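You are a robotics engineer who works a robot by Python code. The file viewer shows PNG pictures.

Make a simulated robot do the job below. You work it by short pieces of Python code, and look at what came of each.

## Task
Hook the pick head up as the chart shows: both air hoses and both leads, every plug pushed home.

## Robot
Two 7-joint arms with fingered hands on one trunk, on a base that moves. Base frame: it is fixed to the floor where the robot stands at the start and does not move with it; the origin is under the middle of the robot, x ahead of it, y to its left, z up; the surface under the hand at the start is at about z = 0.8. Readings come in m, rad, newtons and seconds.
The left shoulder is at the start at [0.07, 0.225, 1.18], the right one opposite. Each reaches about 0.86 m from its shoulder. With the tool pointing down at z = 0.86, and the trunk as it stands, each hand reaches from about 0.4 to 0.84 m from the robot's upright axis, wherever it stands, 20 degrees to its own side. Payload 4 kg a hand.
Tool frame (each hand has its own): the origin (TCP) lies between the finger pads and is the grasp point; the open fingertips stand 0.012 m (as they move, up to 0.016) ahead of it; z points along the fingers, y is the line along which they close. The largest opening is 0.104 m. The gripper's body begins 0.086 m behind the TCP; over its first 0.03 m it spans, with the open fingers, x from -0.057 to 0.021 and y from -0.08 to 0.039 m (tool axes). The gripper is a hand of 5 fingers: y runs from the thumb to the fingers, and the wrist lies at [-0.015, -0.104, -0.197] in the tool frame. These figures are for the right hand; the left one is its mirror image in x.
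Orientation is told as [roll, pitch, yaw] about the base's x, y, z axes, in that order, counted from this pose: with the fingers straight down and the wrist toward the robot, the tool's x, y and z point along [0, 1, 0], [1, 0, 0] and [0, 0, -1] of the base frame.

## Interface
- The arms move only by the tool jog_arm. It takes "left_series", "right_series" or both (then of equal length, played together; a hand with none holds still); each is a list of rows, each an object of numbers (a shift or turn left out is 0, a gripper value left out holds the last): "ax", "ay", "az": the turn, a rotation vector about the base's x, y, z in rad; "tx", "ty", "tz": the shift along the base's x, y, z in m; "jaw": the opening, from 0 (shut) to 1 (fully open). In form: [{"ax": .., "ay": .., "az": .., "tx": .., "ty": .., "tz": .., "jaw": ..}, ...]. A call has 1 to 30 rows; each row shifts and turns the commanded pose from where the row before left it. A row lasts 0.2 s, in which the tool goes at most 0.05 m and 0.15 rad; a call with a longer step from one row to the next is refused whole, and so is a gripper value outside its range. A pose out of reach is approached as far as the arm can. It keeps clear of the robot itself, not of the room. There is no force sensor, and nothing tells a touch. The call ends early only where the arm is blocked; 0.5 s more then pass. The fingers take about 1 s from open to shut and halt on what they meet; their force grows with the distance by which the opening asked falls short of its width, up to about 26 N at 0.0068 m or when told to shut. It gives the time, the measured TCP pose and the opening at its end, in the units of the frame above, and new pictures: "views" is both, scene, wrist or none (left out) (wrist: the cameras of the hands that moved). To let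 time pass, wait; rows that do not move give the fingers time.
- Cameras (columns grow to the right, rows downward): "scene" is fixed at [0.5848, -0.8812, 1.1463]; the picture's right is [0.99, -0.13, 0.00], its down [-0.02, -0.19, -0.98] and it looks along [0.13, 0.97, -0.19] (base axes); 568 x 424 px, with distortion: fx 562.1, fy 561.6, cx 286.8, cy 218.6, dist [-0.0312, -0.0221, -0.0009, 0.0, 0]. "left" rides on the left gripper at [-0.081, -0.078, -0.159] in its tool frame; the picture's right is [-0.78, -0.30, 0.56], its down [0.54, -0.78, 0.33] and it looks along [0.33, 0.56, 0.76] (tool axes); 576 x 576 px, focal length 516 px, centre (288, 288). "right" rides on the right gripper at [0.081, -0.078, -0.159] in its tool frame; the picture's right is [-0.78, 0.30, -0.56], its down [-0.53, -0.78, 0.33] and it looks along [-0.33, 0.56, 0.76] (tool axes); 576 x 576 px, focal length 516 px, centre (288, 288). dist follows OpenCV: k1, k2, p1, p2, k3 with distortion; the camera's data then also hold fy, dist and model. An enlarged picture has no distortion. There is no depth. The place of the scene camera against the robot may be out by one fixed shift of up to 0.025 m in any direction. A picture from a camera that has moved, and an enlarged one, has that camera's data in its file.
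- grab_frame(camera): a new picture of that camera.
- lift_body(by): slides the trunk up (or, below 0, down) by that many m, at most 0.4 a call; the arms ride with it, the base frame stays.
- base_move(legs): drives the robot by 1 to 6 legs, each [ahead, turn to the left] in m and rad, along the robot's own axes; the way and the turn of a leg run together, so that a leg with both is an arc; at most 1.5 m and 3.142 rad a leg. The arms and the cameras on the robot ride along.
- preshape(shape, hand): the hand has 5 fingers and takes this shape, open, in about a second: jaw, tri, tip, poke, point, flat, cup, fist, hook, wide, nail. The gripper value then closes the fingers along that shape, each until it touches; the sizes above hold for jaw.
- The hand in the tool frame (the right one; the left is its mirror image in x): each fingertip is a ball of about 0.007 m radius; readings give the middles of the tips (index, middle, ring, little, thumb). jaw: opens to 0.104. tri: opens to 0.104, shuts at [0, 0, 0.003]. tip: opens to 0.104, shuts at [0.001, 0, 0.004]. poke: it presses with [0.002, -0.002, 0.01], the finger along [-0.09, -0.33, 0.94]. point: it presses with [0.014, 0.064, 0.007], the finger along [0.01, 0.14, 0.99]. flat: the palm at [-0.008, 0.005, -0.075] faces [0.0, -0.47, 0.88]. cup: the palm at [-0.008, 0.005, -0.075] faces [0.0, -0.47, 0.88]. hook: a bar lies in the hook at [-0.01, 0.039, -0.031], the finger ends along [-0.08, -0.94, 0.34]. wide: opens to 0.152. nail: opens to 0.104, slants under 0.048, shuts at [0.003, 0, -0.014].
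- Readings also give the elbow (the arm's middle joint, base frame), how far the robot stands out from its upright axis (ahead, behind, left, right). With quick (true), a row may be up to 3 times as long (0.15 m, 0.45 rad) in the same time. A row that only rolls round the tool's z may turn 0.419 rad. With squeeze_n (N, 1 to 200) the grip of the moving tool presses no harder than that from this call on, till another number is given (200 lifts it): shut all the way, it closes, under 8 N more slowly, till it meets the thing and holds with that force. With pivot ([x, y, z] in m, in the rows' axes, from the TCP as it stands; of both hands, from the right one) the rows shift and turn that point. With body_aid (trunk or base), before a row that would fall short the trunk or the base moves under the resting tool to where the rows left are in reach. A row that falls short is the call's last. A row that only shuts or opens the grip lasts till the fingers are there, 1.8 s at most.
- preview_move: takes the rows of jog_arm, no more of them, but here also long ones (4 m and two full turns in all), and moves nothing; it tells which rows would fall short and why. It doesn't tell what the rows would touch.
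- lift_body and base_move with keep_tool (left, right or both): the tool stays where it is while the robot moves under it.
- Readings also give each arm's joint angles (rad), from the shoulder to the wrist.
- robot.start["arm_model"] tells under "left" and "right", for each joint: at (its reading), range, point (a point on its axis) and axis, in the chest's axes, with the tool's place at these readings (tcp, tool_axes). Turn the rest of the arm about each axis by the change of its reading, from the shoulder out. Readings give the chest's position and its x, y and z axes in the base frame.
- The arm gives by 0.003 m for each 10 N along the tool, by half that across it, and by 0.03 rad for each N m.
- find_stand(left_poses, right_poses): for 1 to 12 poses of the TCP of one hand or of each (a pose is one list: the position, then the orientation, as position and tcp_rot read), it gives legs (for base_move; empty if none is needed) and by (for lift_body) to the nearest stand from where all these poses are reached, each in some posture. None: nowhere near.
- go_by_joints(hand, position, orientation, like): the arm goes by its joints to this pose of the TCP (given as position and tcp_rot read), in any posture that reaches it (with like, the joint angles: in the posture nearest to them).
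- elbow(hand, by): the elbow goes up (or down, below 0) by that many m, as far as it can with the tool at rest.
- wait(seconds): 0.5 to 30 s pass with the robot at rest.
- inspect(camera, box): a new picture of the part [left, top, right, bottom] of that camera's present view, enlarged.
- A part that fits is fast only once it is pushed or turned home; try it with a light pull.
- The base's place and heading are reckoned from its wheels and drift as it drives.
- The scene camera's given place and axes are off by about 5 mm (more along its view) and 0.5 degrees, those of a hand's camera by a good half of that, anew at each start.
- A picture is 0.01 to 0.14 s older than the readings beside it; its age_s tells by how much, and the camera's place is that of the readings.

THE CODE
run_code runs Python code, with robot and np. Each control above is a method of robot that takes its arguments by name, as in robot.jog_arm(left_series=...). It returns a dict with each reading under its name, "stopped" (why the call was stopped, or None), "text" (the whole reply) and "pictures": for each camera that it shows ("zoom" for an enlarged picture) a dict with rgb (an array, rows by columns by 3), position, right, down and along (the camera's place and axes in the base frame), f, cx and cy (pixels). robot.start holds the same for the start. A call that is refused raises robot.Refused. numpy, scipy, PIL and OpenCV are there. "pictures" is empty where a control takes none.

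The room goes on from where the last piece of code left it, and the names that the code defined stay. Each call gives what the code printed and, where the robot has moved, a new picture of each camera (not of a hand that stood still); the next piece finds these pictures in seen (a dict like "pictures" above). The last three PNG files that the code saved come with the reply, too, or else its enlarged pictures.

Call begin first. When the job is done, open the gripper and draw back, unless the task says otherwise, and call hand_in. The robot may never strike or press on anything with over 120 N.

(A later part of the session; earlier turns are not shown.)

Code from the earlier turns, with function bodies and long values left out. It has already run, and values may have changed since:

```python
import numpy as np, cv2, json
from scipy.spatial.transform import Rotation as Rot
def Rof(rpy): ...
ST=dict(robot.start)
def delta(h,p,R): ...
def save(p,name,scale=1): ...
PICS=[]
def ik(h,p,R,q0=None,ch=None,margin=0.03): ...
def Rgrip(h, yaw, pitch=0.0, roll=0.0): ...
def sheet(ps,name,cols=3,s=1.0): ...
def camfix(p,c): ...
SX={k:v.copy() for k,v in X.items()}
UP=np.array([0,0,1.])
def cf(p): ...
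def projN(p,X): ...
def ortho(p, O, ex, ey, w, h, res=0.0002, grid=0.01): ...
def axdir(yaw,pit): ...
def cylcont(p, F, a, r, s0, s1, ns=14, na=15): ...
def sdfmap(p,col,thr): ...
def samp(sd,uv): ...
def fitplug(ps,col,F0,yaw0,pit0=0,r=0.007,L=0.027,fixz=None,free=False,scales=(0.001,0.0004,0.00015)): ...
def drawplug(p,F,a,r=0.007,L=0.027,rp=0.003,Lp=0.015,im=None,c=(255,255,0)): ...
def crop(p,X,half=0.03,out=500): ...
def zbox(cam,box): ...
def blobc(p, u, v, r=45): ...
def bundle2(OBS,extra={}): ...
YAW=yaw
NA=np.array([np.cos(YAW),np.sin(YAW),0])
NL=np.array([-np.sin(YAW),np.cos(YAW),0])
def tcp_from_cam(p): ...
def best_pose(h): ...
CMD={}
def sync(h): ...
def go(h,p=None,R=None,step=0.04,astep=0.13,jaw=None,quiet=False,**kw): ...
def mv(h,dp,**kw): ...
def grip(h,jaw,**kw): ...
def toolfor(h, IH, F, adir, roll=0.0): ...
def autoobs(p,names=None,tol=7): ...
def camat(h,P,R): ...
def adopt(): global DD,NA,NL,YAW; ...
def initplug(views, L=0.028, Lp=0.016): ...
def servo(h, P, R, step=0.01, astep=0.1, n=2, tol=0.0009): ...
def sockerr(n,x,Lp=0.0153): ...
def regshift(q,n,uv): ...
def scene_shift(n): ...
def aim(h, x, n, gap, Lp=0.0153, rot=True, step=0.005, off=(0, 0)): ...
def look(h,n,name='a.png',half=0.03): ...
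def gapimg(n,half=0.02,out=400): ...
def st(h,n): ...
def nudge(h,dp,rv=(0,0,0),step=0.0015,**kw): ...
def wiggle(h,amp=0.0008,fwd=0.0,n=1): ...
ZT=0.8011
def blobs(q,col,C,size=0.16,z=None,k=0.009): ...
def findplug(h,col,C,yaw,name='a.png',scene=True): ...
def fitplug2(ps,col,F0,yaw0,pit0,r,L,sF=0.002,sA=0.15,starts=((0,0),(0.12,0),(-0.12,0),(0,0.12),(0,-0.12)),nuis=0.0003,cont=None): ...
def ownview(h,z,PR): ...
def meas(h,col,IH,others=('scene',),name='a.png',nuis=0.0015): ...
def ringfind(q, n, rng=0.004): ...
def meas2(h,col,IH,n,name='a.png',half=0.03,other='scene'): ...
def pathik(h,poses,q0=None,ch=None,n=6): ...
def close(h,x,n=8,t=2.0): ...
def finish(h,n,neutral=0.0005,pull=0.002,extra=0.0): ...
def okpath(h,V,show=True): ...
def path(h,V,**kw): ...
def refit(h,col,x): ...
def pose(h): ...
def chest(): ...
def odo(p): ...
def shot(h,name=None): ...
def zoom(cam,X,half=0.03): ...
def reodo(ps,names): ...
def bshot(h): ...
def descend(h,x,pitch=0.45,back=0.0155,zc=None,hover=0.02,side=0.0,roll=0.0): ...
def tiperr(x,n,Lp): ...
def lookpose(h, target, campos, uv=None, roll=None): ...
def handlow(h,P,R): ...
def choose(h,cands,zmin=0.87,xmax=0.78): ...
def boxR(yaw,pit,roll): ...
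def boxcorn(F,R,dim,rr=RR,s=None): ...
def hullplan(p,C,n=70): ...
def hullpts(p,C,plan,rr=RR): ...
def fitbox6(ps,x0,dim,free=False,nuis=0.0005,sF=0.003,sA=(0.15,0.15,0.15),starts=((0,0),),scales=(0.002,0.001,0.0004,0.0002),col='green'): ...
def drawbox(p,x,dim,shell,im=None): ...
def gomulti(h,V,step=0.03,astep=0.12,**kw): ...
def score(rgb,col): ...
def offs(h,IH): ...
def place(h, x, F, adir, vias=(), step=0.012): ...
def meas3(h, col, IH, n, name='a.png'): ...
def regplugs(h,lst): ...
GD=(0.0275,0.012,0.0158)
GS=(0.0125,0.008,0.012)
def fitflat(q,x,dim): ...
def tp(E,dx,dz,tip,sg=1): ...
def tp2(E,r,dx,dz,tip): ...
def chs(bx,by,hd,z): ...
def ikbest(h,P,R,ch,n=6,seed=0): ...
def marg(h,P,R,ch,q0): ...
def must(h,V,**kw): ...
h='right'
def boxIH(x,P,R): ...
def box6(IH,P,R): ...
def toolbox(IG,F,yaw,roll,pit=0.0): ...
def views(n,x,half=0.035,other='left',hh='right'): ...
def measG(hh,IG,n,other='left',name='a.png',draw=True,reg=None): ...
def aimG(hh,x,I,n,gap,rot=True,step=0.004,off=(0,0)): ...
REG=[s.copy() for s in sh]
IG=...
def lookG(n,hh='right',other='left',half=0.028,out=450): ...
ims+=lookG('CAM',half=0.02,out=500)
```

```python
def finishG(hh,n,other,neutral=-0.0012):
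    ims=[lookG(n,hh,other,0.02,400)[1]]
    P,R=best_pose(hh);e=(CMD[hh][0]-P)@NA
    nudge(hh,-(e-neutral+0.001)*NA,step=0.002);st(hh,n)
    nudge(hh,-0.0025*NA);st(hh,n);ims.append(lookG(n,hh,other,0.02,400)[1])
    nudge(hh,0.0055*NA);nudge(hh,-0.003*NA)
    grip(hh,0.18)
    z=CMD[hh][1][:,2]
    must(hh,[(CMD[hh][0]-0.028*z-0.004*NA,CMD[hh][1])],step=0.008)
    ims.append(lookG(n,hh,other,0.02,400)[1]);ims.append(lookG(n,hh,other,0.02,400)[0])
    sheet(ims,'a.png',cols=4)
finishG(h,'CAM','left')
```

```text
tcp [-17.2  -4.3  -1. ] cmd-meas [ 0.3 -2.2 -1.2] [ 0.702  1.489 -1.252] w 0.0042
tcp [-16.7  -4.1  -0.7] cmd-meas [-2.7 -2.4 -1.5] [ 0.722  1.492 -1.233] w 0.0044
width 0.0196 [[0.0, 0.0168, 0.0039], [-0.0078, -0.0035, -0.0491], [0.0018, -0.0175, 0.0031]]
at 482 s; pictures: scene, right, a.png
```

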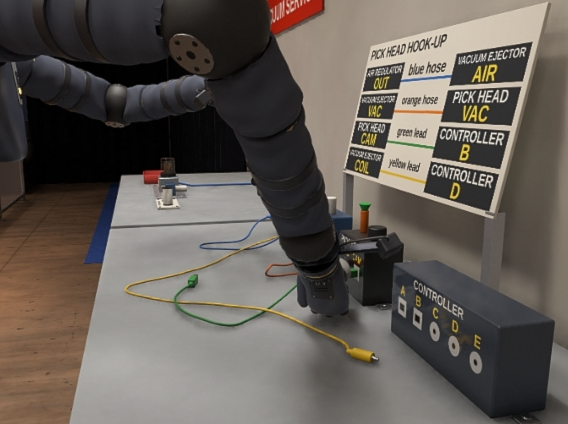

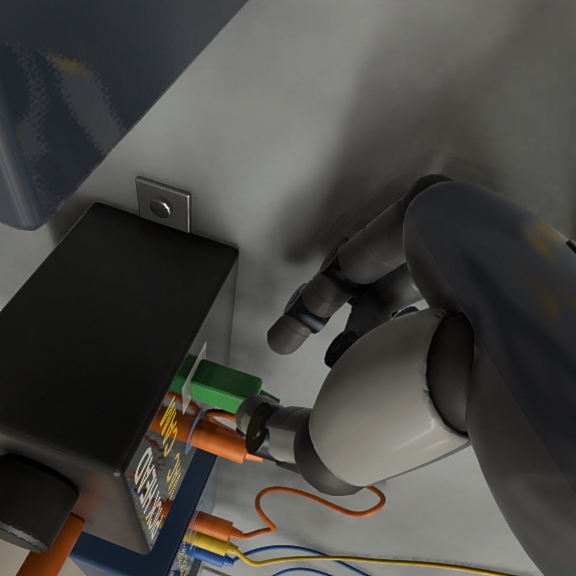

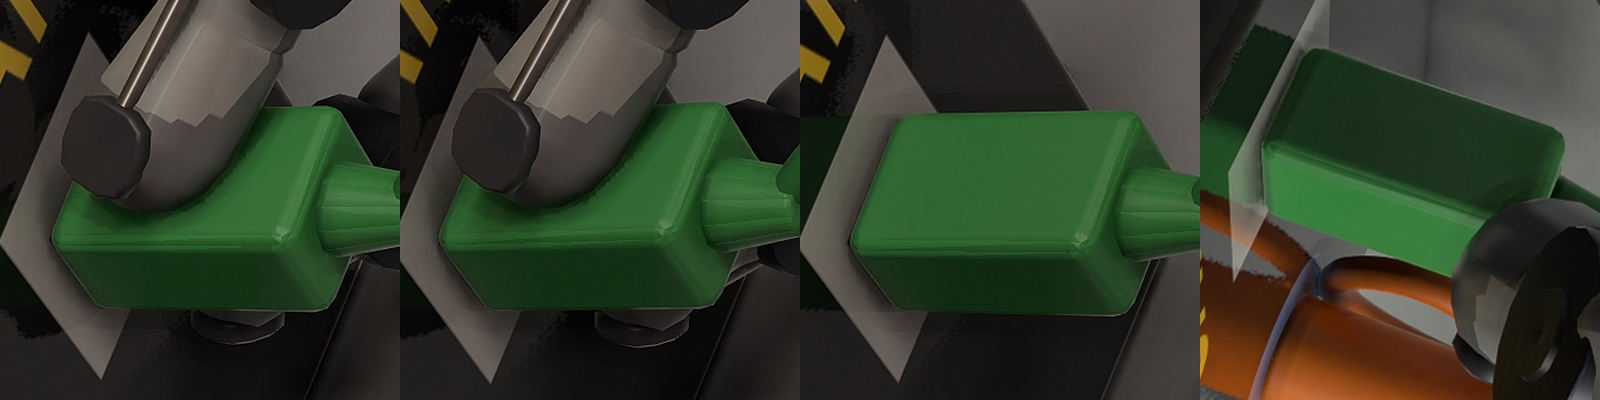

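```python
must(h,[(CMD[h][0]-0.03*NA-0.02*NL+0.02*UP,CMD[h][1]),(CMD[h][0]-0.07*NA-0.04*NL+0.09*UP,CMD[h][1])],step=0.02)
print(CMD[h][0],ST['right_joint angles'])
def margs(h,P,R,ch,seeds):
    for m in (0.3,0.12,0.04):
        for q0 in seeds:
            q,e,el=ik(h,P,R,q0=np.array(q0),ch=ch,margin=m)
            if e<1e-3 and el[2]>0.92: return m,q.round(1).tolist()
    return 0
sR=[[1.0,0.3,-1.5,1.9,-2.2,1.0,-0.2],[1.0,1.0,-1.5,1.5,-1.0,1.2,-1.5]]
for hd,z in ((0.35,1.23),(0.35,1.33),(0.0,1.25),(0.8,1.25)):
    ch=chs(0.184,0,hd,z)
    print(hd,z,'D',margs('right',SX['D']-0.016*NA,Rgrip('right',YAW,0.45,0),ch,sR),'pick',margs('right',np.array([0.68,-0.33,0.805]),Rgrip('right',0.3,0.45,0),ch,sR))
sL=[ST['left_joint angles'],[1.0,0.3,-1.5,1.5,1.0,-1.0,1.5]]
for hd,z in ((-0.33,1.25),(-0.7,1.25)):
    ch=chs(0.184,0,hd,z)
    print('left',hd,z,'D',margs('left',SX['D']-0.016*NA,Rgrip('left',YAW,0.45,0),ch,sL),'pick',margs('left',np.array([0.68,-0.33,0.805]),Rgrip('left',-0.4,0.45,0),ch,sL))
```

```text
[ 0.7384 -0.0721  0.9407] [1.885, 1.339, -2.534, 2.051, -1.618, 0.098, -0.307]
0.35 1.23 D (0.3, [1.1, 1.1, -1.6, 1.6, -2.6, 1.4, -0.4]) pick 0
0.35 1.33 D (0.3, [1.1, 1.0, -1.9, 1.4, -2.6, 1.2, -0.2]) pick 0
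0.0 1.25 D (0.3, [1.3, 0.6, -1.8, 1.3, -2.5, 1.3, -0.5]) pick (0.12, [1.5, 0.8, -2.4, 1.9, -2.7, 1.3, 0.0])
0.8 1.25 D (0.3, [0.8, 1.7, -1.7, 1.8, -2.5, 1.1, -0.0]) pick 0
left -0.33 1.25 D 0 pick 0
left -0.7 1.25 D 0 pick (0.12, [0.9, -0.1, -1.2, 0.8, 0.2, -1.9, 2.9])
at 484 s; pictures: scene, right
```

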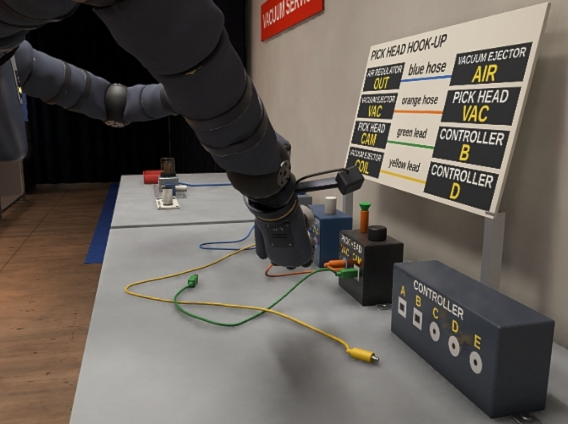

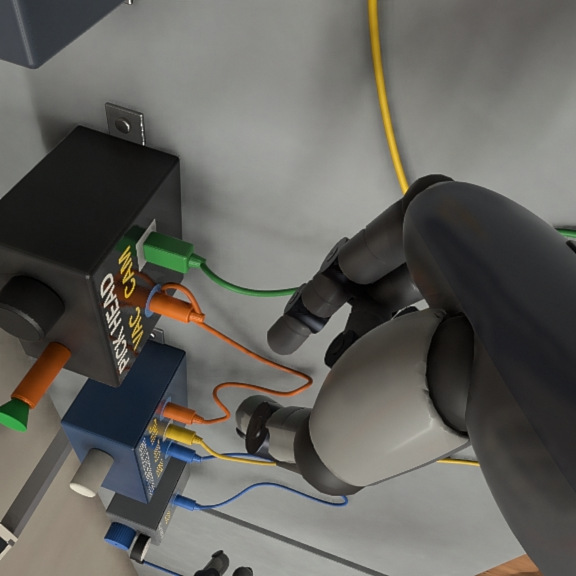

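```python
ch=chest()
sR1=[[1.3,0.9,-2.0,1.7,-2.5,1.2,-0.3]]
def m1(P,R):
    r=margs('right',np.array(P),R,ch,sR1);return r[0] if r else 0
print('y2 now', [[m1([0.789,-0.207,0.805],Rgrip('right',-0.75,p,0)) for p in (0,0.25,0.45)],m1([0.789,-0.207,0.805],Rgrip('right',-0.75+np.pi,0,0))])
for P in ([0.66,-0.30,0.805],[0.72,-0.40,0.805],[0.78,-0.42,0.805],[0.66,-0.18,0.805]):
    print(P,[[m1(P,Rgrip('right',yw,p,0)) for p in (0.2,0.45)] for yw in (-0.75,-0.3,0.2,0.7)])
```

```text
y2 now [[0.3, 0.3, 0.3], 0]
[0.66, -0.3, 0.805] [[0.3, 0.3], [0.3, 0.3], [0.3, 0.04], [0, 0]]
[0.72, -0.4, 0.805] [[0.3, 0.3], [0.3, 0.3], [0.3, 0.04], [0.04, 0]]
[0.78, -0.42, 0.805] [[0.3, 0.3], [0.3, 0.3], [0.3, 0.12], [0.12, 0]]
[0.66, -0.18, 0.805] [[0.3, 0.3], [0.3, 0.3], [0.3, 0.3], [0.12, 0]]
at 484 s; pictures: none, as the robot has not moved
```

```python
Ry=Rgrip(h,-0.75,0.35,0)
V=[(np.array([0.72,-0.12,0.95]),Rgrip(h,-0.1,0.45,0.8)),(np.array([0.745,-0.175,0.91]),Rgrip(h,-0.6,0.35,0.0)),(np.array([0.765,-0.185,0.86]),Ry)]
pathik(h,V)
must(h,V,step=0.03)
grip(h,0.25)
y2=findplug(h,'yellow',np.array([0.79,-0.208]),-0.75)
```

```text
[ 0.72 -0.12  0.95] [ 2.01  1.24 -2.39  2.29 -2.13  1.07  0.38] 0.0 [ 0.54 -0.44  1.27]
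[ 0.745 -0.175  0.91 ] [ 1.81  0.65 -2.37  1.69 -1.51  1.63  0.44] 0.0 [ 0.64 -0.27  1.28]
[ 0.765 -0.185  0.86 ] [ 1.67  0.6  -2.36  1.45 -1.46  1.57  0.43] 0.0 [ 0.65 -0.25  1.24]
width 0.0239 [[-0.0006, 0.0195, 0.004], [-0.0087, -0.0039, -0.047], [0.0008, -0.0211, 0.0031]]
[(array([ 0.7819, -0.2148]), np.float64(2.3921656012170587), 475.68)]
flat [ 0.7928 -0.2255  0.8079 -0.7537 -0.0002] 0.7358490566037735
both [ 0.7931 -0.2248  0.8096 -0.7585 -0.0043] 0.74
at 490 s; pictures: scene, right, a.png
```

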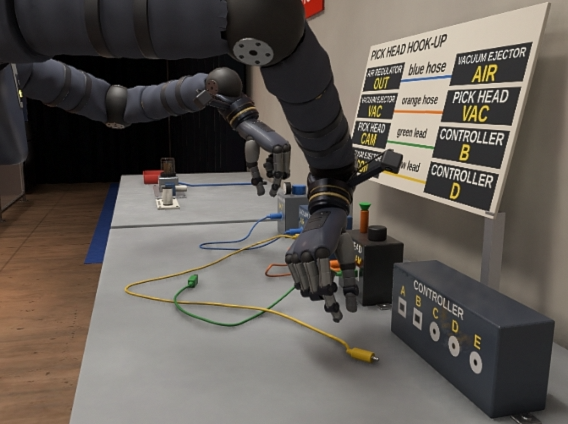

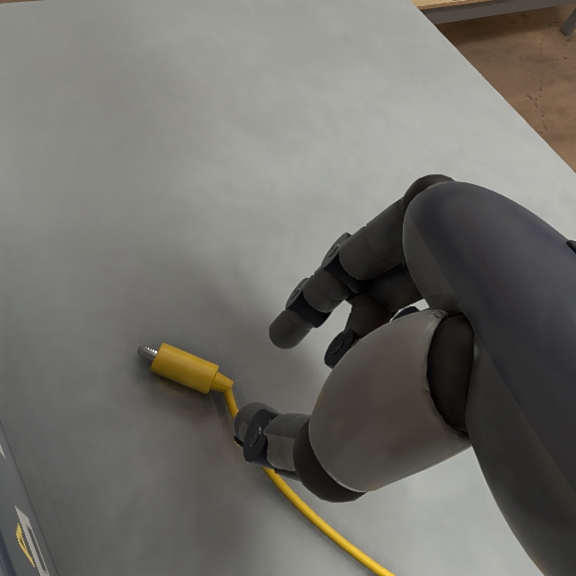

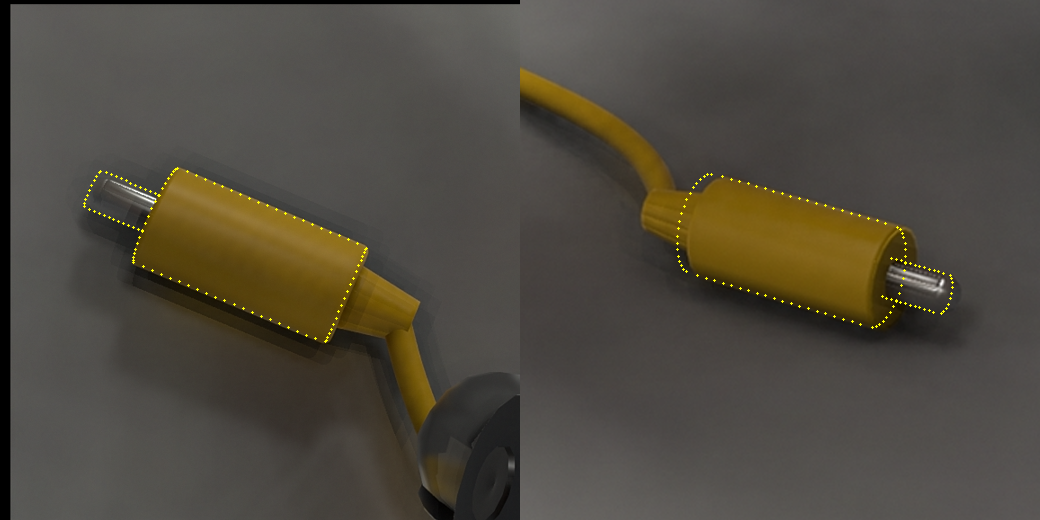

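```python
y2[2]=ZT+0.0068;y2[:2]=[0.7928,-0.2255]
Cn,Pg,Rg=descend(h,y2,pitch=0.4,zc=ZT+0.0063)
IY=close(h,y2,n=6);offs(h,IY)
P0,R0=CMD[h];Rz=Rot.from_euler('z',0.15).as_matrix()
Pn=np.array([0.685,-0.335,P0[2]])
V=[(P0+[0,0,0.009],R0),(Pn+[0,0,0.009],Rz@R0),(Pn+[0,0,0.002],Rz@R0)]
assert okpath(h,V,False)
r=gomulti(h,V,step=0.02);assert not r.get('stopped')
print(ST['right_grip_width'],best_pose(h)[0])
```

```text
right at [ 0.781  -0.2146  0.8303] err mm [-0.5  0.7  0.3] [ 0.001 -0.    -0.001]
down err [ 0.5  0.  -2.2]
width 0.008 [[0.0004, 0.0123, 0.0055], [-0.0087, -0.0039, -0.047], [0.0013, -0.0158, 0.0032]]
w 0.0041 [[0.0, 0.0102, 0.0056], [0.0, -0.014, 0.0041]]
pinch 14.8 mm behind the front, plug axis 1.4 mm below the fingertips
0.0035 [ 0.6867 -0.3336  0.814 ]
at 498 s; pictures: scene, right
```

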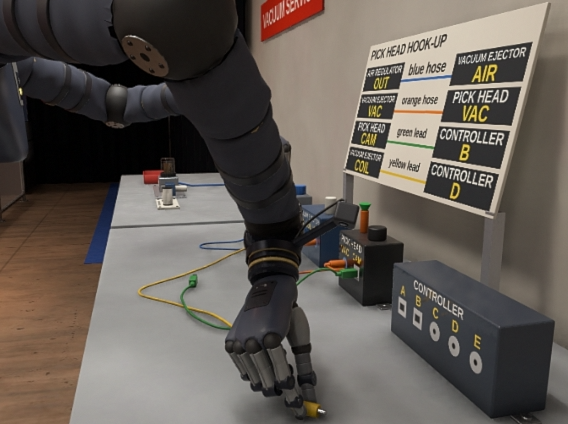

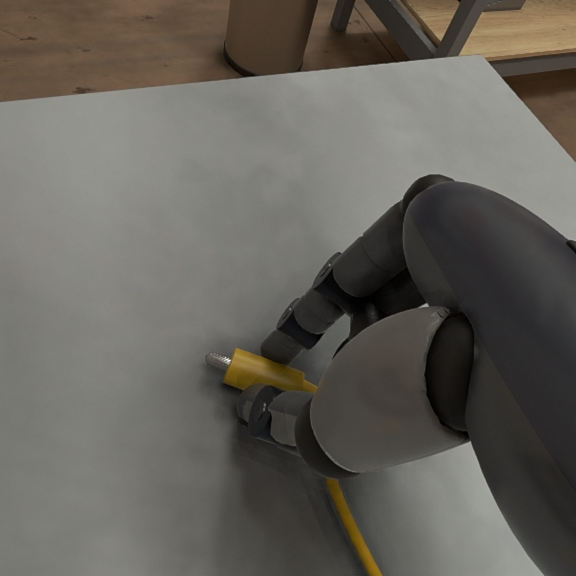

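```python
grip(h,0.25,squeeze_n=200)
must(h,[(CMD[h][0]+[0,0,0.03],CMD[h][1]),(CMD[h][0]+[0,0.01,0.09],CMD[h][1])],step=0.02)
ys=shot(h);PICS.pop()
must('left',[(np.array([0.68,0.30,1.03]),Rof([0,0,-0.1])),(np.array([0.62,0.43,1.03]),Rof([0,0,0.3]))])
Rp=Rgrip(h,1.25,0.5,0)
V=[(np.array([0.67,-0.10,0.92]),Rgrip(h,0.4,0.45,0)),(np.array([0.56,0.09,0.90]),Rp),(np.array([0.55,0.09,0.855]),Rp)]
pathik(h,V)
must(h,V,step=0.035)
print(ST['right_joint angles']);save(ys,'a.png')
```

```text
width 0.0256 [[0.0002, 0.0199, 0.0036], [-0.0077, -0.0032, -0.0489], [-0.0004, -0.0215, 0.0025]]
[ 0.67 -0.1   0.92] [ 1.59  0.79 -2.14  2.33 -2.33  1.85  0.18] 0.0 [ 0.63 -0.31  1.22]
[0.56 0.09 0.9 ] [ 1.53  0.28 -2.22  2.37 -2.66  1.74 -0.01] 0.0 [ 0.65 -0.15  1.2 ]
[0.55  0.09  0.855] [ 1.42  0.23 -2.3   2.28 -2.76  1.73  0.04] 0.0 [ 0.65 -0.13  1.16]
[1.429, 0.222, -2.292, 2.278, -2.747, 1.733, 0.037]
at 510 s; pictures: scene, right, left, a.png
```

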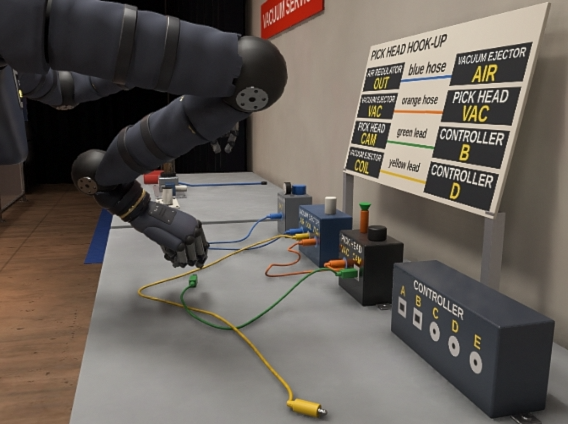

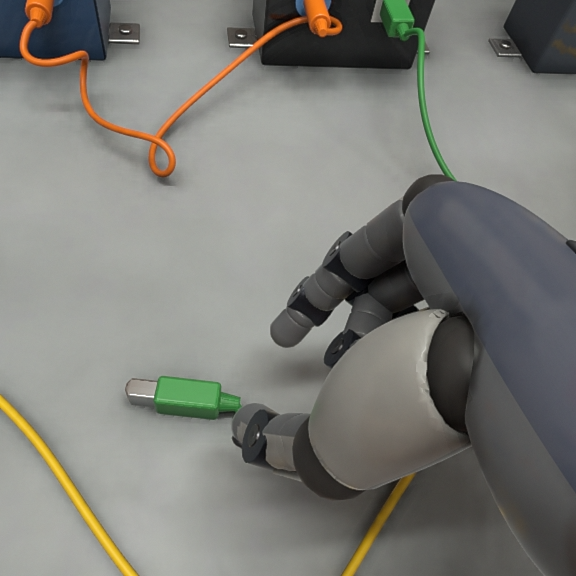

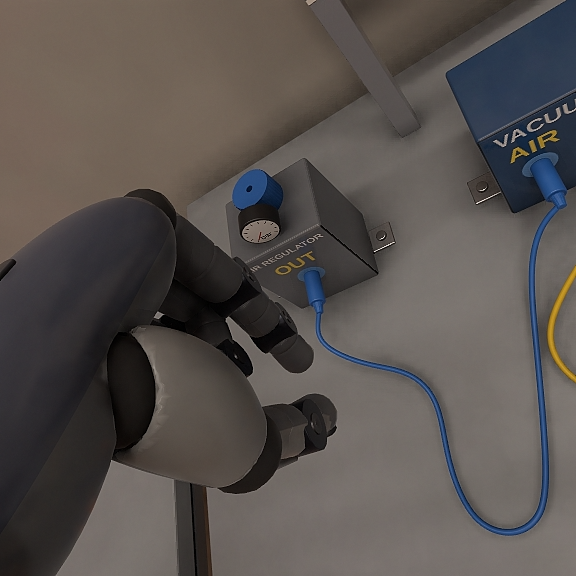

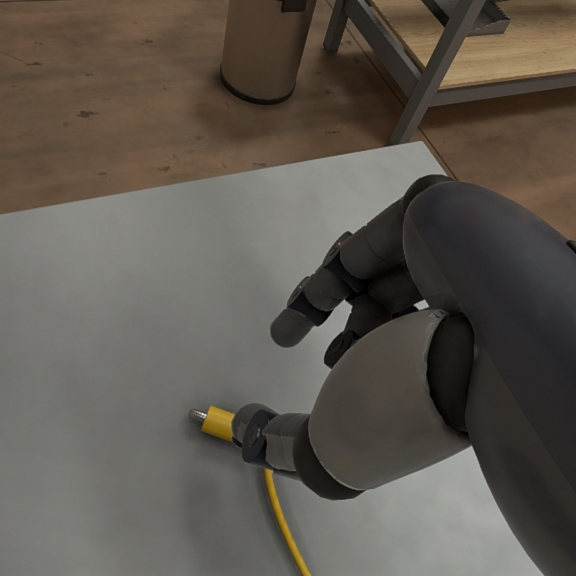

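```python
PR=best_pose(h)
q=cf(ownview(h,zoom(h,np.array([0.56,0.13,0.809]),0.04),PR))
b=blobs(q,'green',np.array([0.56,0.13]),z=ZT+0.008);print(b[:2])
x0=np.r_[b[0][0]+0.014*axdir(1.45,0)[:2],0.809,1.45,0,0]
g1,a=fitflat(q,x0,GD);print(g1,a)
C1=g1[:3]-0.01375*axdir(g1[3],0)
qs=cf(zoom('scene',C1,0.04))
sheet([drawbox(crop(q,C1,0.035,500),g1,GD,GS),drawbox(crop(qs,C1,0.035,500),g1,GD,GS)],'a.png',cols=2)
Rg=Rgrip(h,g1[3],0.5,0);Pg=C1-0.002*axdir(g1[3],0)-Rg@[0,0,0.0035]
VB=[toolbox(IG,[0.60,0.07,0.885],1.0,0.3),toolbox(IG,[0.68,-0.08,0.895],0.5,0.95),toolbox(IG,SX['B']-0.07*NA+0.03*UP,YAW,np.pi/2)]
VB2=[toolbox(IG,SX['B']-0.03*NA,YAW,np.pi/2),toolbox(IG,SX['B']+0.008*NA,YAW,np.pi/2)]
VV=[(Pg+[0,0,0.02],Rg),(Pg,Rg),(Pg+[0,0,0.035],Rg)]+VB+VB2
pathik(h,VV);okpath(h,VV)
```

```text
[(array([0.559 , 0.1273]), np.float64(1.4528132637919275), 500.4800000000001)]
[0.5599 0.1415 0.809  1.4857 0.     0.    ] 0.8695652173913043
[0.558 0.124 0.832] [ 1.57  0.1  -2.48  2.18 -2.83  1.44  0.06] 0.0 [ 0.64 -0.09  1.21]
[0.558 0.124 0.812] [ 1.56  0.04 -2.54  2.13 -2.83  1.41  0.12] 0.0017 [ 0.64 -0.07  1.2 ]
[0.558 0.124 0.847] [ 1.64  0.06 -2.5   2.22 -2.79  1.42  0.11] 0.0004 [ 0.64 -0.08  1.23]
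[0.591 0.057 0.889] [ 1.74  0.35 -2.39  2.36 -2.53  1.4   0.27] 0.0 [ 0.65 -0.17  1.26]
[ 0.667 -0.089  0.898] [ 1.94  1.33 -2.53  2.28 -2.26  0.7  -0.16] 0.0 [ 0.52 -0.45  1.24]
[ 0.775 -0.218  0.882] [ 1.62  1.5  -2.37  1.64 -0.18  0.46 -1.95] 0.0 [ 0.48 -0.48  1.21]
[ 0.815 -0.213  0.852] [ 1.43  1.32 -2.27  1.43  0.09  0.51 -2.14] 0.0 [ 0.52 -0.45  1.2 ]
[ 0.852 -0.208  0.852] [ 1.41  1.22 -2.26  1.27  0.12  0.58 -2.11] 0.0 [ 0.55 -0.43  1.19]
every row is in reach
at 510 s; pictures: scene, a.png
```

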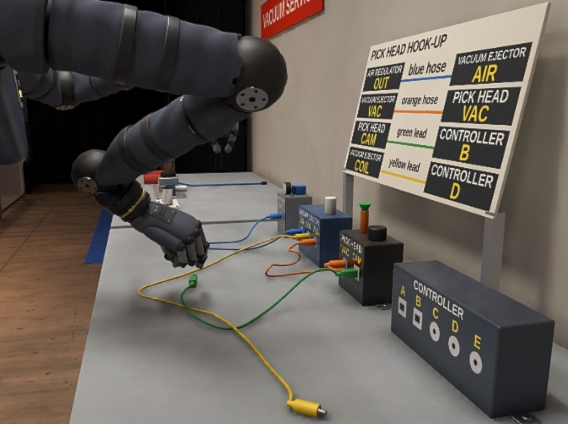

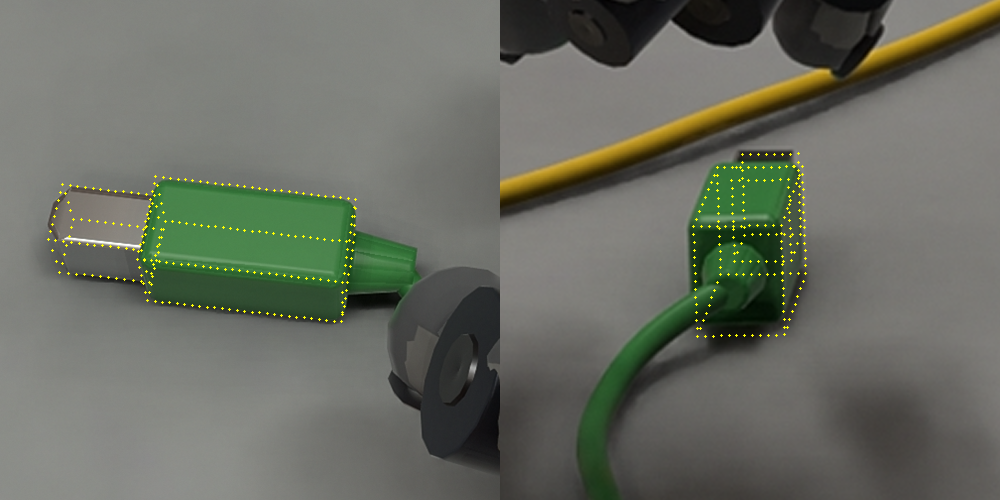

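```python
Cn,Pg,Rg=descend(h,g1,pitch=0.5,back=0.0165,zc=ZT+0.0082)
print(ST['right_joint angles'])
P,R=best_pose(h);q=cf(ownview(h,zoom(h,Cn,0.035),(P,R)))
g1b,a=fitflat(q,g1,GD);print(g1b,a)
IH=dict(F=R.T@(g1b[:3]-P),a=R.T@axdir(*g1b[3:5]));offs(h,IH);print(IH)
z2=crop(cf(zoom('scene',Cn,0.04)),Cn,0.035,500)
sheet([drawbox(crop(q,Cn,0.035,500),g1b,GD,GS),z2],'a.png',cols=2)
```

```text
right at [0.5586 0.1231 0.8328] err mm [-0.2  0.3 -0.5] [ 0.001 -0.001  0.003]
down err [ 0.3 -0.7 -0.6]
[1.525, 0.086, -2.512, 2.135, -2.864, 1.426, 0.082]
[0.5605 0.1431 0.809  1.4816 0.     0.    ] 0.6571428571428571
pinch 16.4 mm behind the front, plug axis 1.2 mm below the fingertips
{'F': array([0.0149, 0.0009, 0.0126]), 'a': array([0.8773, 0.0024, 0.4799])}
at 513 s; pictures: scene, right, a.png
```

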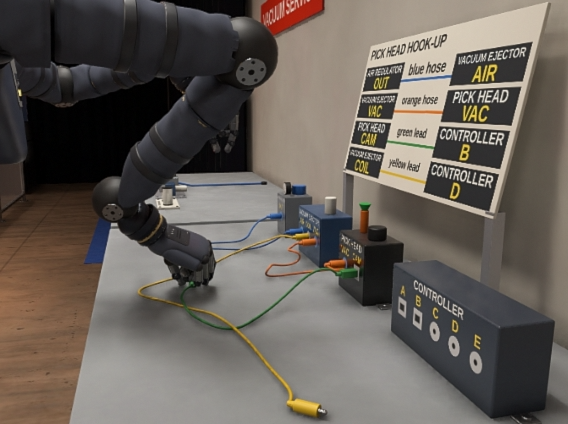

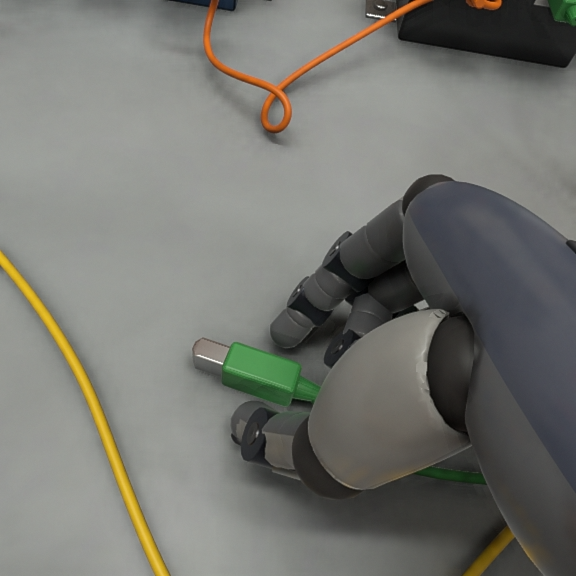

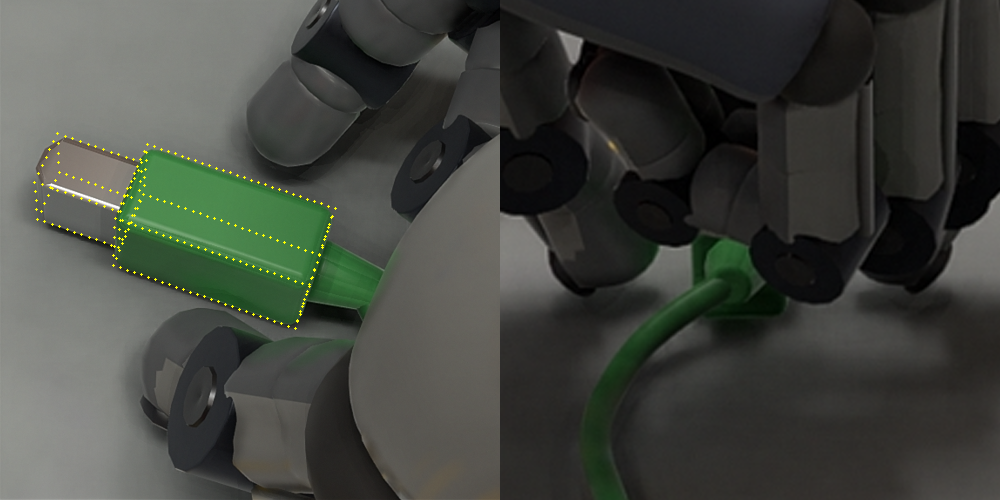

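```python
nudge(h,-0.0006*UP+0.0005*axdir(g1[3],0))
IH=close(h,g1b,n=8);offs(h,IH)
grip(h,0.0,squeeze_n=200)
P,R=best_pose(h)
IG1=dict(F=np.array([IH['F'][0],0.0012,IH['F'][2]]),R=IG['R'].copy(),a=IG['a'].copy())
must(h,[(CMD[h][0]+[0,0,0.035],CMD[h][1])],step=0.008)
P,R=best_pose(h);x=box6(IG1,P,R);Cn=x[:3]-0.012*axdir(*x[3:5])
qo=cf(ownview(h,zoom(h,Cn,0.035),(P,R)));qs=cf(zoom('scene',Cn,0.04))
sheet([drawbox(crop(q,Cn,0.035,600),x,GD,GS) for q in (qo,qs)],'a.png',cols=2)
print(x,ST['right_grip_width'])
```

```text
width 0.0115 [[0.0019, 0.0119, 0.0054], [-0.0074, -0.0038, -0.0474], [0.001, -0.016, 0.0027]]
w 0.0068 [[0.0013, 0.0093, 0.0039], [0.0019, -0.014, 0.0032]]
pinch 17.6 mm behind the front, plug axis -0.1 mm below the fingertips
width 0.0059 [[0.0014, 0.0074, 0.003], [-0.0092, -0.0016, -0.057], [0.0015, -0.0136, 0.0035]]
[ 0.5619  0.1438  0.8423  1.4567 -0.0112  0.0888] 0.0066
at 518 s; pictures: scene, right, a.png
```

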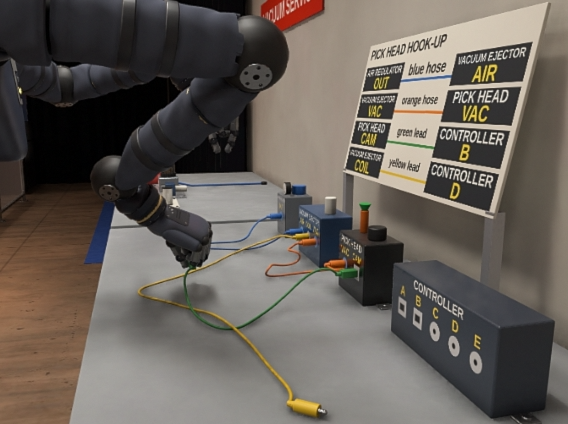

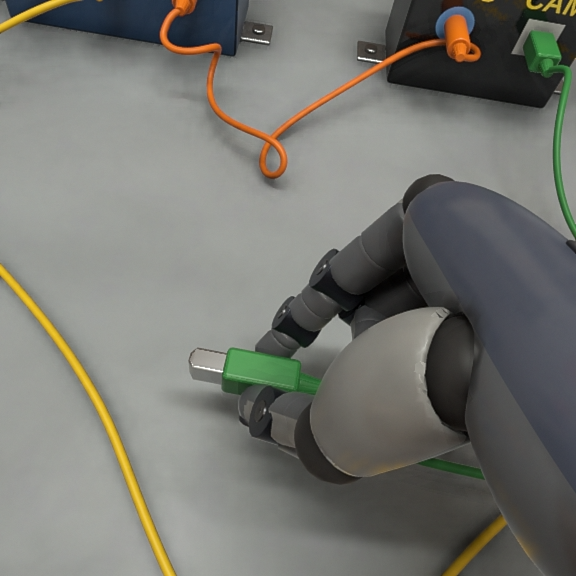

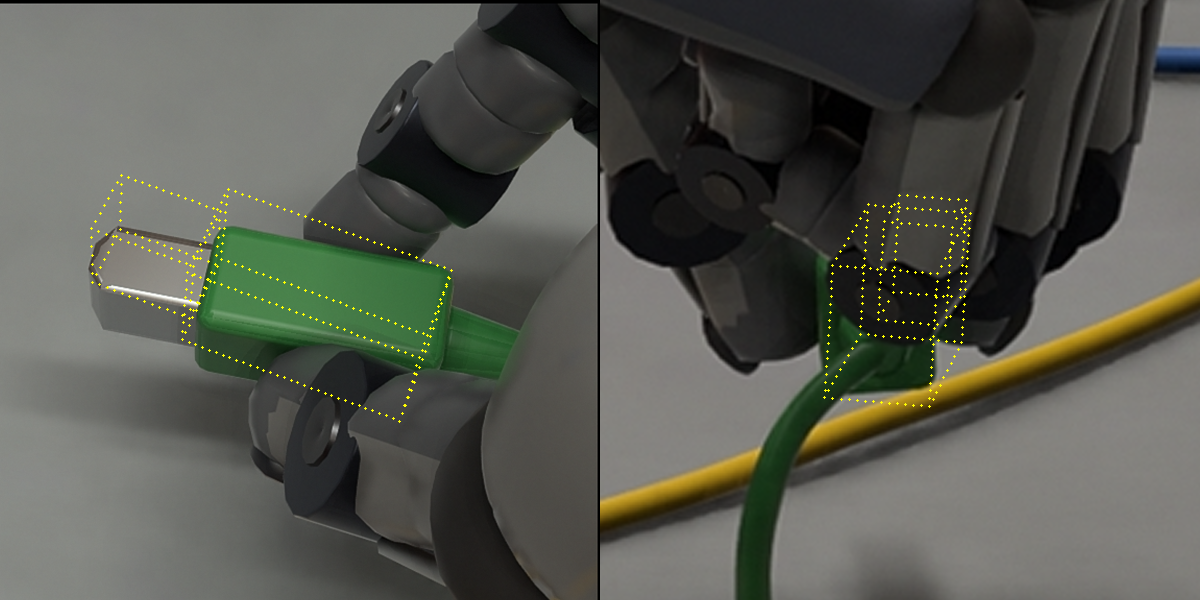

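```python
must(h,[(CMD[h][0]+[0,0,-0.0335],CMD[h][1])],step=0.008)
grip(h,0.25)
must(h,[(CMD[h][0]+[0,0,0.004],CMD[h][1])],step=0.008)
P,R=best_pose(h);q=cf(ownview(h,zoom(h,C1,0.035),(P,R)))
g1b,a=fitflat(q,g1b,GD);print(g1b,a)
IH=dict(F=R.T@(g1b[:3]-P),a=R.T@axdir(*g1b[3:5]));offs(h,IH);print(IH)
z2=crop(cf(zoom('scene',C1,0.04)),C1,0.035,500)
sheet([drawbox(crop(q,C1,0.035,500),g1b,GD,GS),z2],'a.png',cols=2)
```

```text
width 0.0262 [[0.0002, 0.0198, 0.0041], [-0.009, -0.0046, -0.0486], [-0.0006, -0.0214, 0.0024]]
[0.5594 0.1424 0.809  1.549  0.     0.    ] 0.6619718309859155
pinch 16.9 mm behind the front, plug axis 5.5 mm below the fingertips
{'F': array([ 0.0132, -0.0014,  0.0166]), 'a': array([ 0.876 , -0.0656,  0.4779])}
at 522 s; pictures: scene, right, a.png
```

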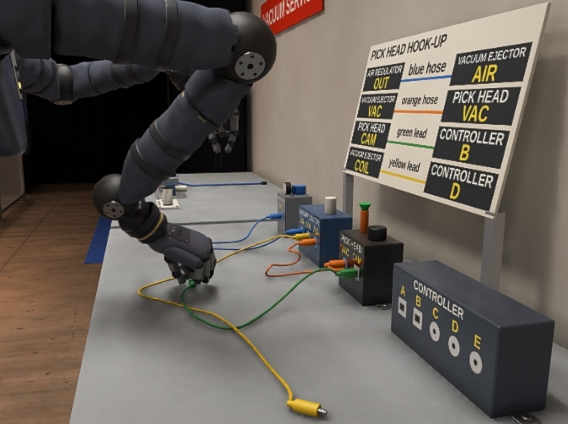

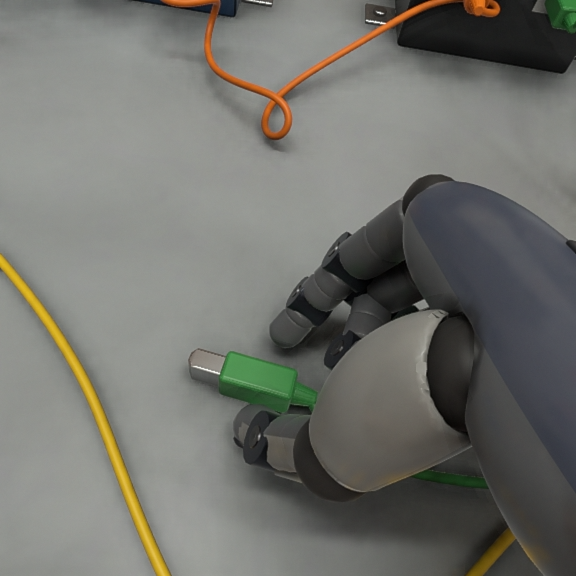

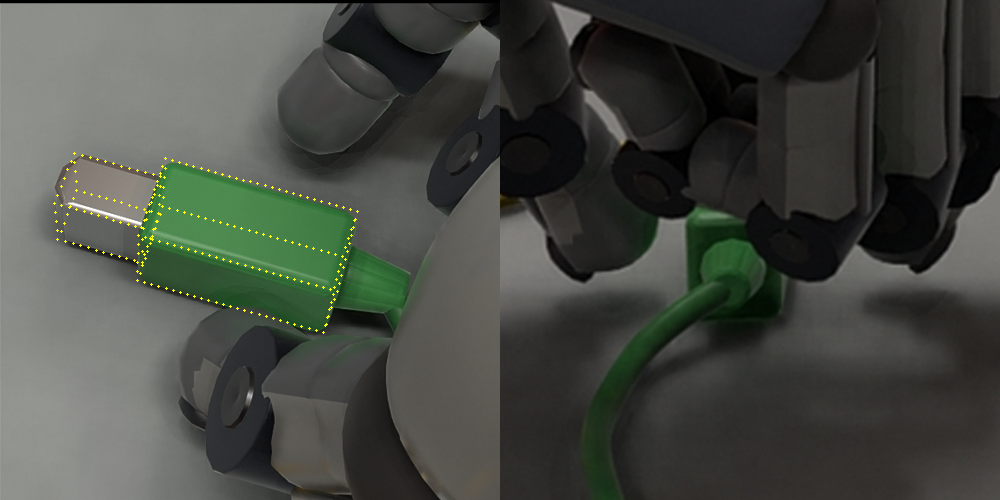

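```python
Rg=Rgrip(h,1.56,0.5,0);Pg=g1b[:3]-Rg@np.array([0.0128,0.0022,0.0116])
assert okpath(h,[(Pg,Rg)])
servo(h,Pg,Rg,step=0.003,astep=0.03);print(ST['right_joint angles'],ST['right_fingertips'])
P,R=best_pose(h);q=cf(ownview(h,zoom(h,C1,0.035),(P,R)))
g1c,a=fitflat(q,g1b,GD);print(g1c,a)
IH=close(h,g1c,n=8);offs(h,IH)
grip(h,0.0,squeeze_n=200)
must(h,[(CMD[h][0]+[0,0,0.035],CMD[h][1])],step=0.008)
P,R=best_pose(h);x=box6(IG,P,R);Cn=x[:3]-0.012*axdir(*x[3:5])
qo=cf(ownview(h,zoom(h,Cn,0.035),(P,R)));qs=cf(zoom('scene',Cn,0.04))
sheet([drawbox(crop(q,Cn,0.035,600),x,GD,GS) for q in (qo,qs)],'a.png',cols=2)
print(x,ST['right_grip_width'])
```

```text
every row is in reach
!! off [ 0.0011 -0.0067 -0.0044] [ 0.0331 -0.0021  0.0587] time_s: 524.0
left_position: [0.6218, 0.4309, 1.0309]
left_tcp_rot: [0.002, 0.0, 0.297]
left_grip_width: 0.0086
left_shape: tip
left_fingertips: [[-0.001, 0.0119, 0.0044], [0.0076, -0.0038, -0.0471], 
right at [0.5557 0.1284 0.8154] err mm [ 1.3 -2.8 -2.4] [ 0.024 -0.003  0.028]
[1.546, 0.03, -2.553, 2.103, -2.854, 1.37, 0.094] [[0.0002, 0.0198, 0.0041], [-0.0096, -0.0035, -0.0474], [-0.0251, -0.0066, -0.0564], [-0.0363, -0.0083, -0.0622], [-0.0006, -0.0214, 0.0024]]
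[0.5581 0.1425 0.809  1.5363 0.     0.    ] 0.8591549295774648
width 0.0072 [[0.0019, 0.0093, 0.0053], [-0.0092, -0.0044, -0.0543], [-0.0007, -0.0137, 0.0025]]
w 0.0058 [[0.0019, 0.0093, 0.0053], [-0.0007, -0.0137, 0.0025]]
pinch 11.9 mm behind the front, plug axis 3.4 mm below the fingertips
width 0.0044 [[0.0013, 0.009, 0.0047], [-0.0092, -0.0025, -0.0584], [0.001, -0.0114, 0.0021]]
[ 0.5575  0.1423  0.8467  1.5127 -0.0236  0.091 ] 0.0041
at 530 s; pictures: scene, right, a.png
```

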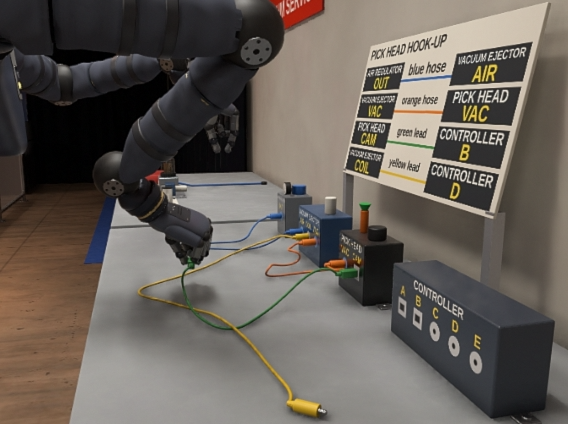

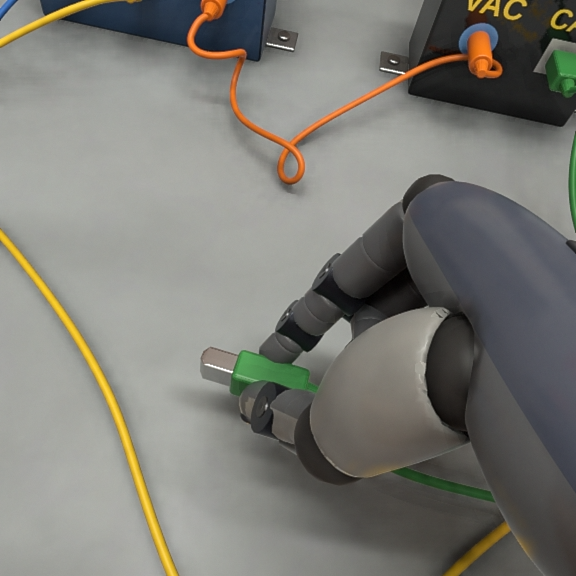

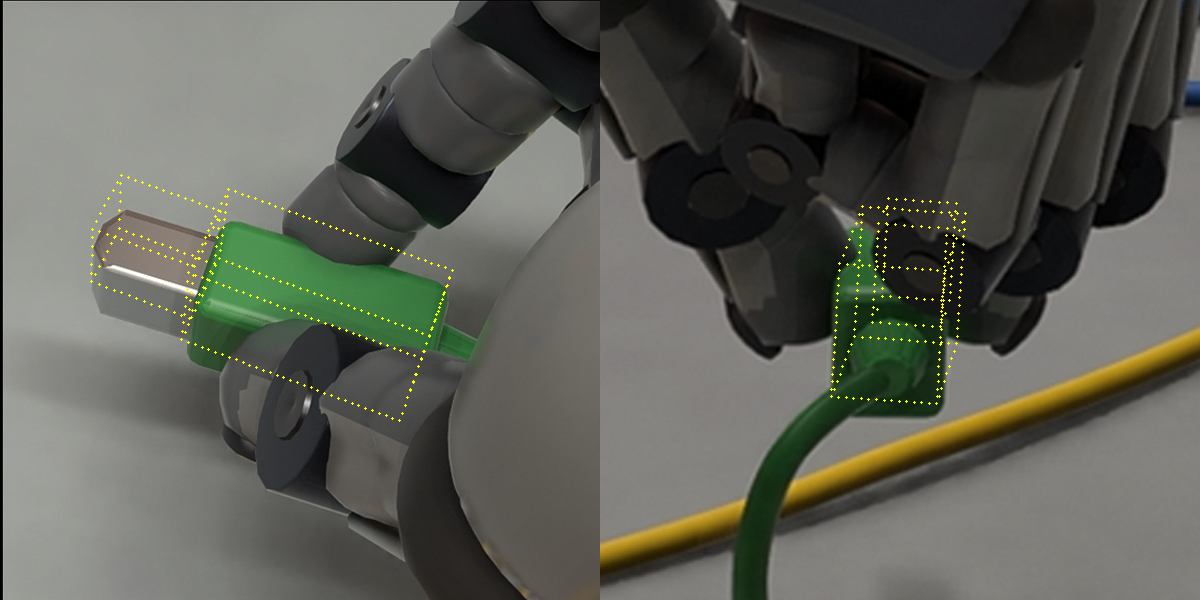

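```python
P,R=best_pose(h)
Rn2=Rgrip(h,1.0,0.5,0);Pn=np.array([0.605,0.085,0.8152])
sync(h)
V=[(Pn+[0,0,0.025],Rn2),(Pn+[0,0,0.003],Rn2)]
must(h,V,step=0.012,astep=0.08)
servo(h,Pn+[0,0,0.001],Rn2,step=0.003)
grip(h,0.25)
must(h,[(CMD[h][0]+[0,0,0.004],CMD[h][1])],step=0.008)
P,R=best_pose(h);x0=box6(IG,P,R);C1=x0[:3]-0.014*axdir(x0[3],0);C1[2]=0.809
q=cf(ownview(h,zoom(h,C1,0.035),(P,R)))
g1b,a=fitflat(q,x0,GD);print(g1b,a,ST['right_joint angles'])
IH=dict(F=R.T@(g1b[:3]-P),a=R.T@axdir(*g1b[3:5]));offs(h,IH);print(IH)
z2=crop(cf(zoom('scene',C1,0.04)),C1,0.035,500)
sheet([drawbox(crop(q,C1,0.035,500),g1b,GD,GS),z2],'a.png',cols=2)
```

```text
right at [0.6045 0.0846 0.8165] err mm [ 0.5  0.4 -0.3] [0.    0.001 0.001]
width 0.0274 [[-0.0003, 0.0199, 0.0041], [-0.0083, -0.0037, -0.0484], [0.0003, -0.0206, 0.0036]]
[0.6116 0.0973 0.809  1.0277 0.     0.    ] 0.7464788732394366 [1.363, 0.246, -2.265, 2.07, -2.667, 1.696, 0.117]
pinch 13.2 mm behind the front, plug axis 7.5 mm below the fingertips
{'F': array([ 0.0089, -0.0007,  0.0166]), 'a': array([ 0.8772, -0.032 ,  0.4791])}
at 536 s; pictures: scene, right, a.png
```

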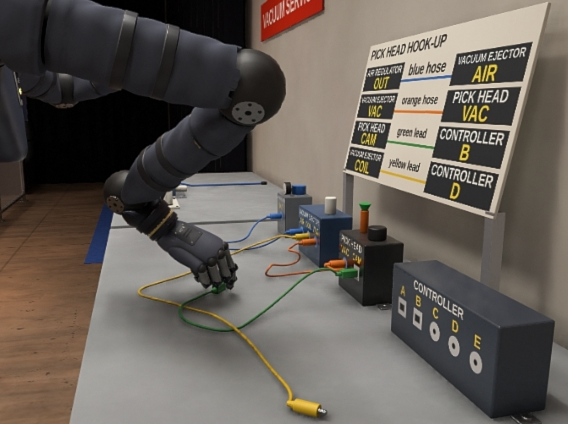

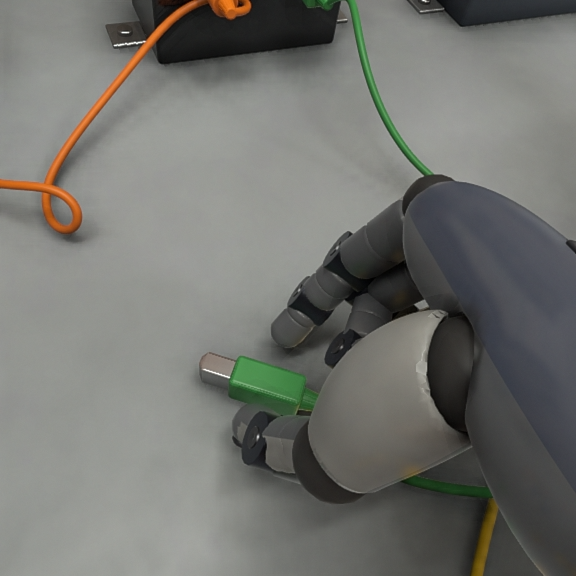

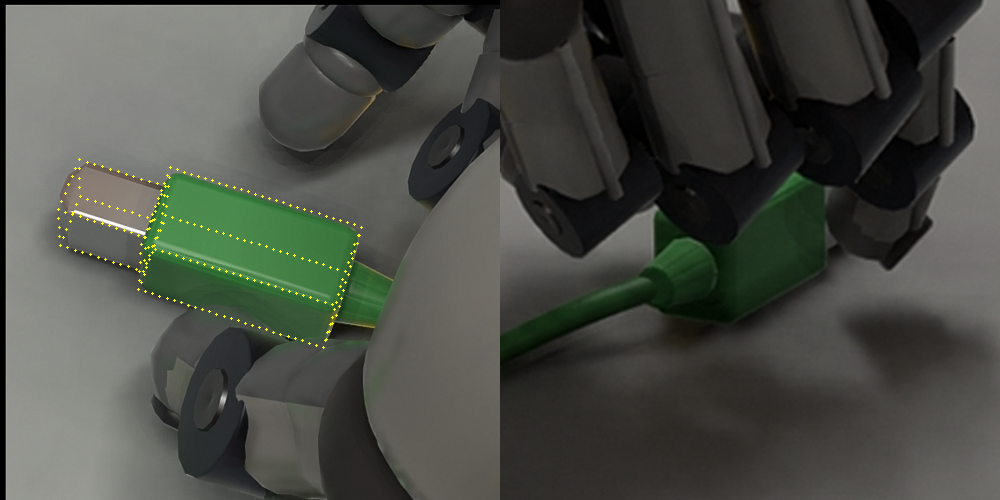

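```python
Rg=Rgrip(h,g1b[3]+0.01,0.5,-0.03);Pg=g1b[:3]-Rg@np.array([0.0136,0.0020,0.0117])
assert okpath(h,[(Pg,Rg)])
Pm,Rm=servo(h,Pg,Rg,step=0.003,astep=0.03);print(ST['right_joint angles'],np.array(ST['right_fingertips'])[[0,4]])
assert np.linalg.norm(Pm-Pg)<0.0016
P,R=best_pose(h);q=cf(ownview(h,zoom(h,C1,0.035),(P,R)))
g1c,a=fitflat(q,g1b,GD);print(g1c,a)
IH=close(h,g1c,n=8);offs(h,IH)
grip(h,0.0,squeeze_n=200)
must(h,[(CMD[h][0]+[0,0,0.035],CMD[h][1])],step=0.008)
P,R=best_pose(h);x=box6(IG,P,R);Cn=x[:3]-0.012*axdir(*x[3:5])
qo=cf(ownview(h,zoom(h,Cn,0.035),(P,R)));qs=cf(zoom('scene',Cn,0.04))
sheet([drawbox(crop(q,Cn,0.035,600),x,GD,GS) for q in (qo,qs)],'a.png',cols=2)
print(x,ST['right_grip_width'])
```

```text
every row is in reach
right at [0.6013 0.0829 0.8129] err mm [-0.4  0.3 -0.2] [-0.001  0.001 -0.002]
[1.354, 0.227, -2.302, 2.059, -2.709, 1.7, 0.11] [[-0.0003  0.0199  0.0041]
 [ 0.0004 -0.0211  0.0032]]
[0.6121 0.0965 0.809  1.0222 0.     0.    ] 0.8714285714285714
width 0.0083 [[0.0006, 0.0082, 0.004], [-0.0076, -0.0028, -0.049], [0.0023, -0.0161, 0.0027]]
w 0.0084 [[0.0006, 0.0082, 0.004], [0.0024, -0.015, 0.0028]]
pinch 14.6 mm behind the front, plug axis 0.5 mm below the fingertips
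width 0.0058 [[0.0006, 0.0082, 0.004], [-0.0082, -0.002, -0.0575], [0.002, -0.0141, 0.0022]]
[ 0.6124  0.0966  0.8429  1.0107 -0.0091  0.0558] 0.007
at 542 s; pictures: scene, right, a.png
```

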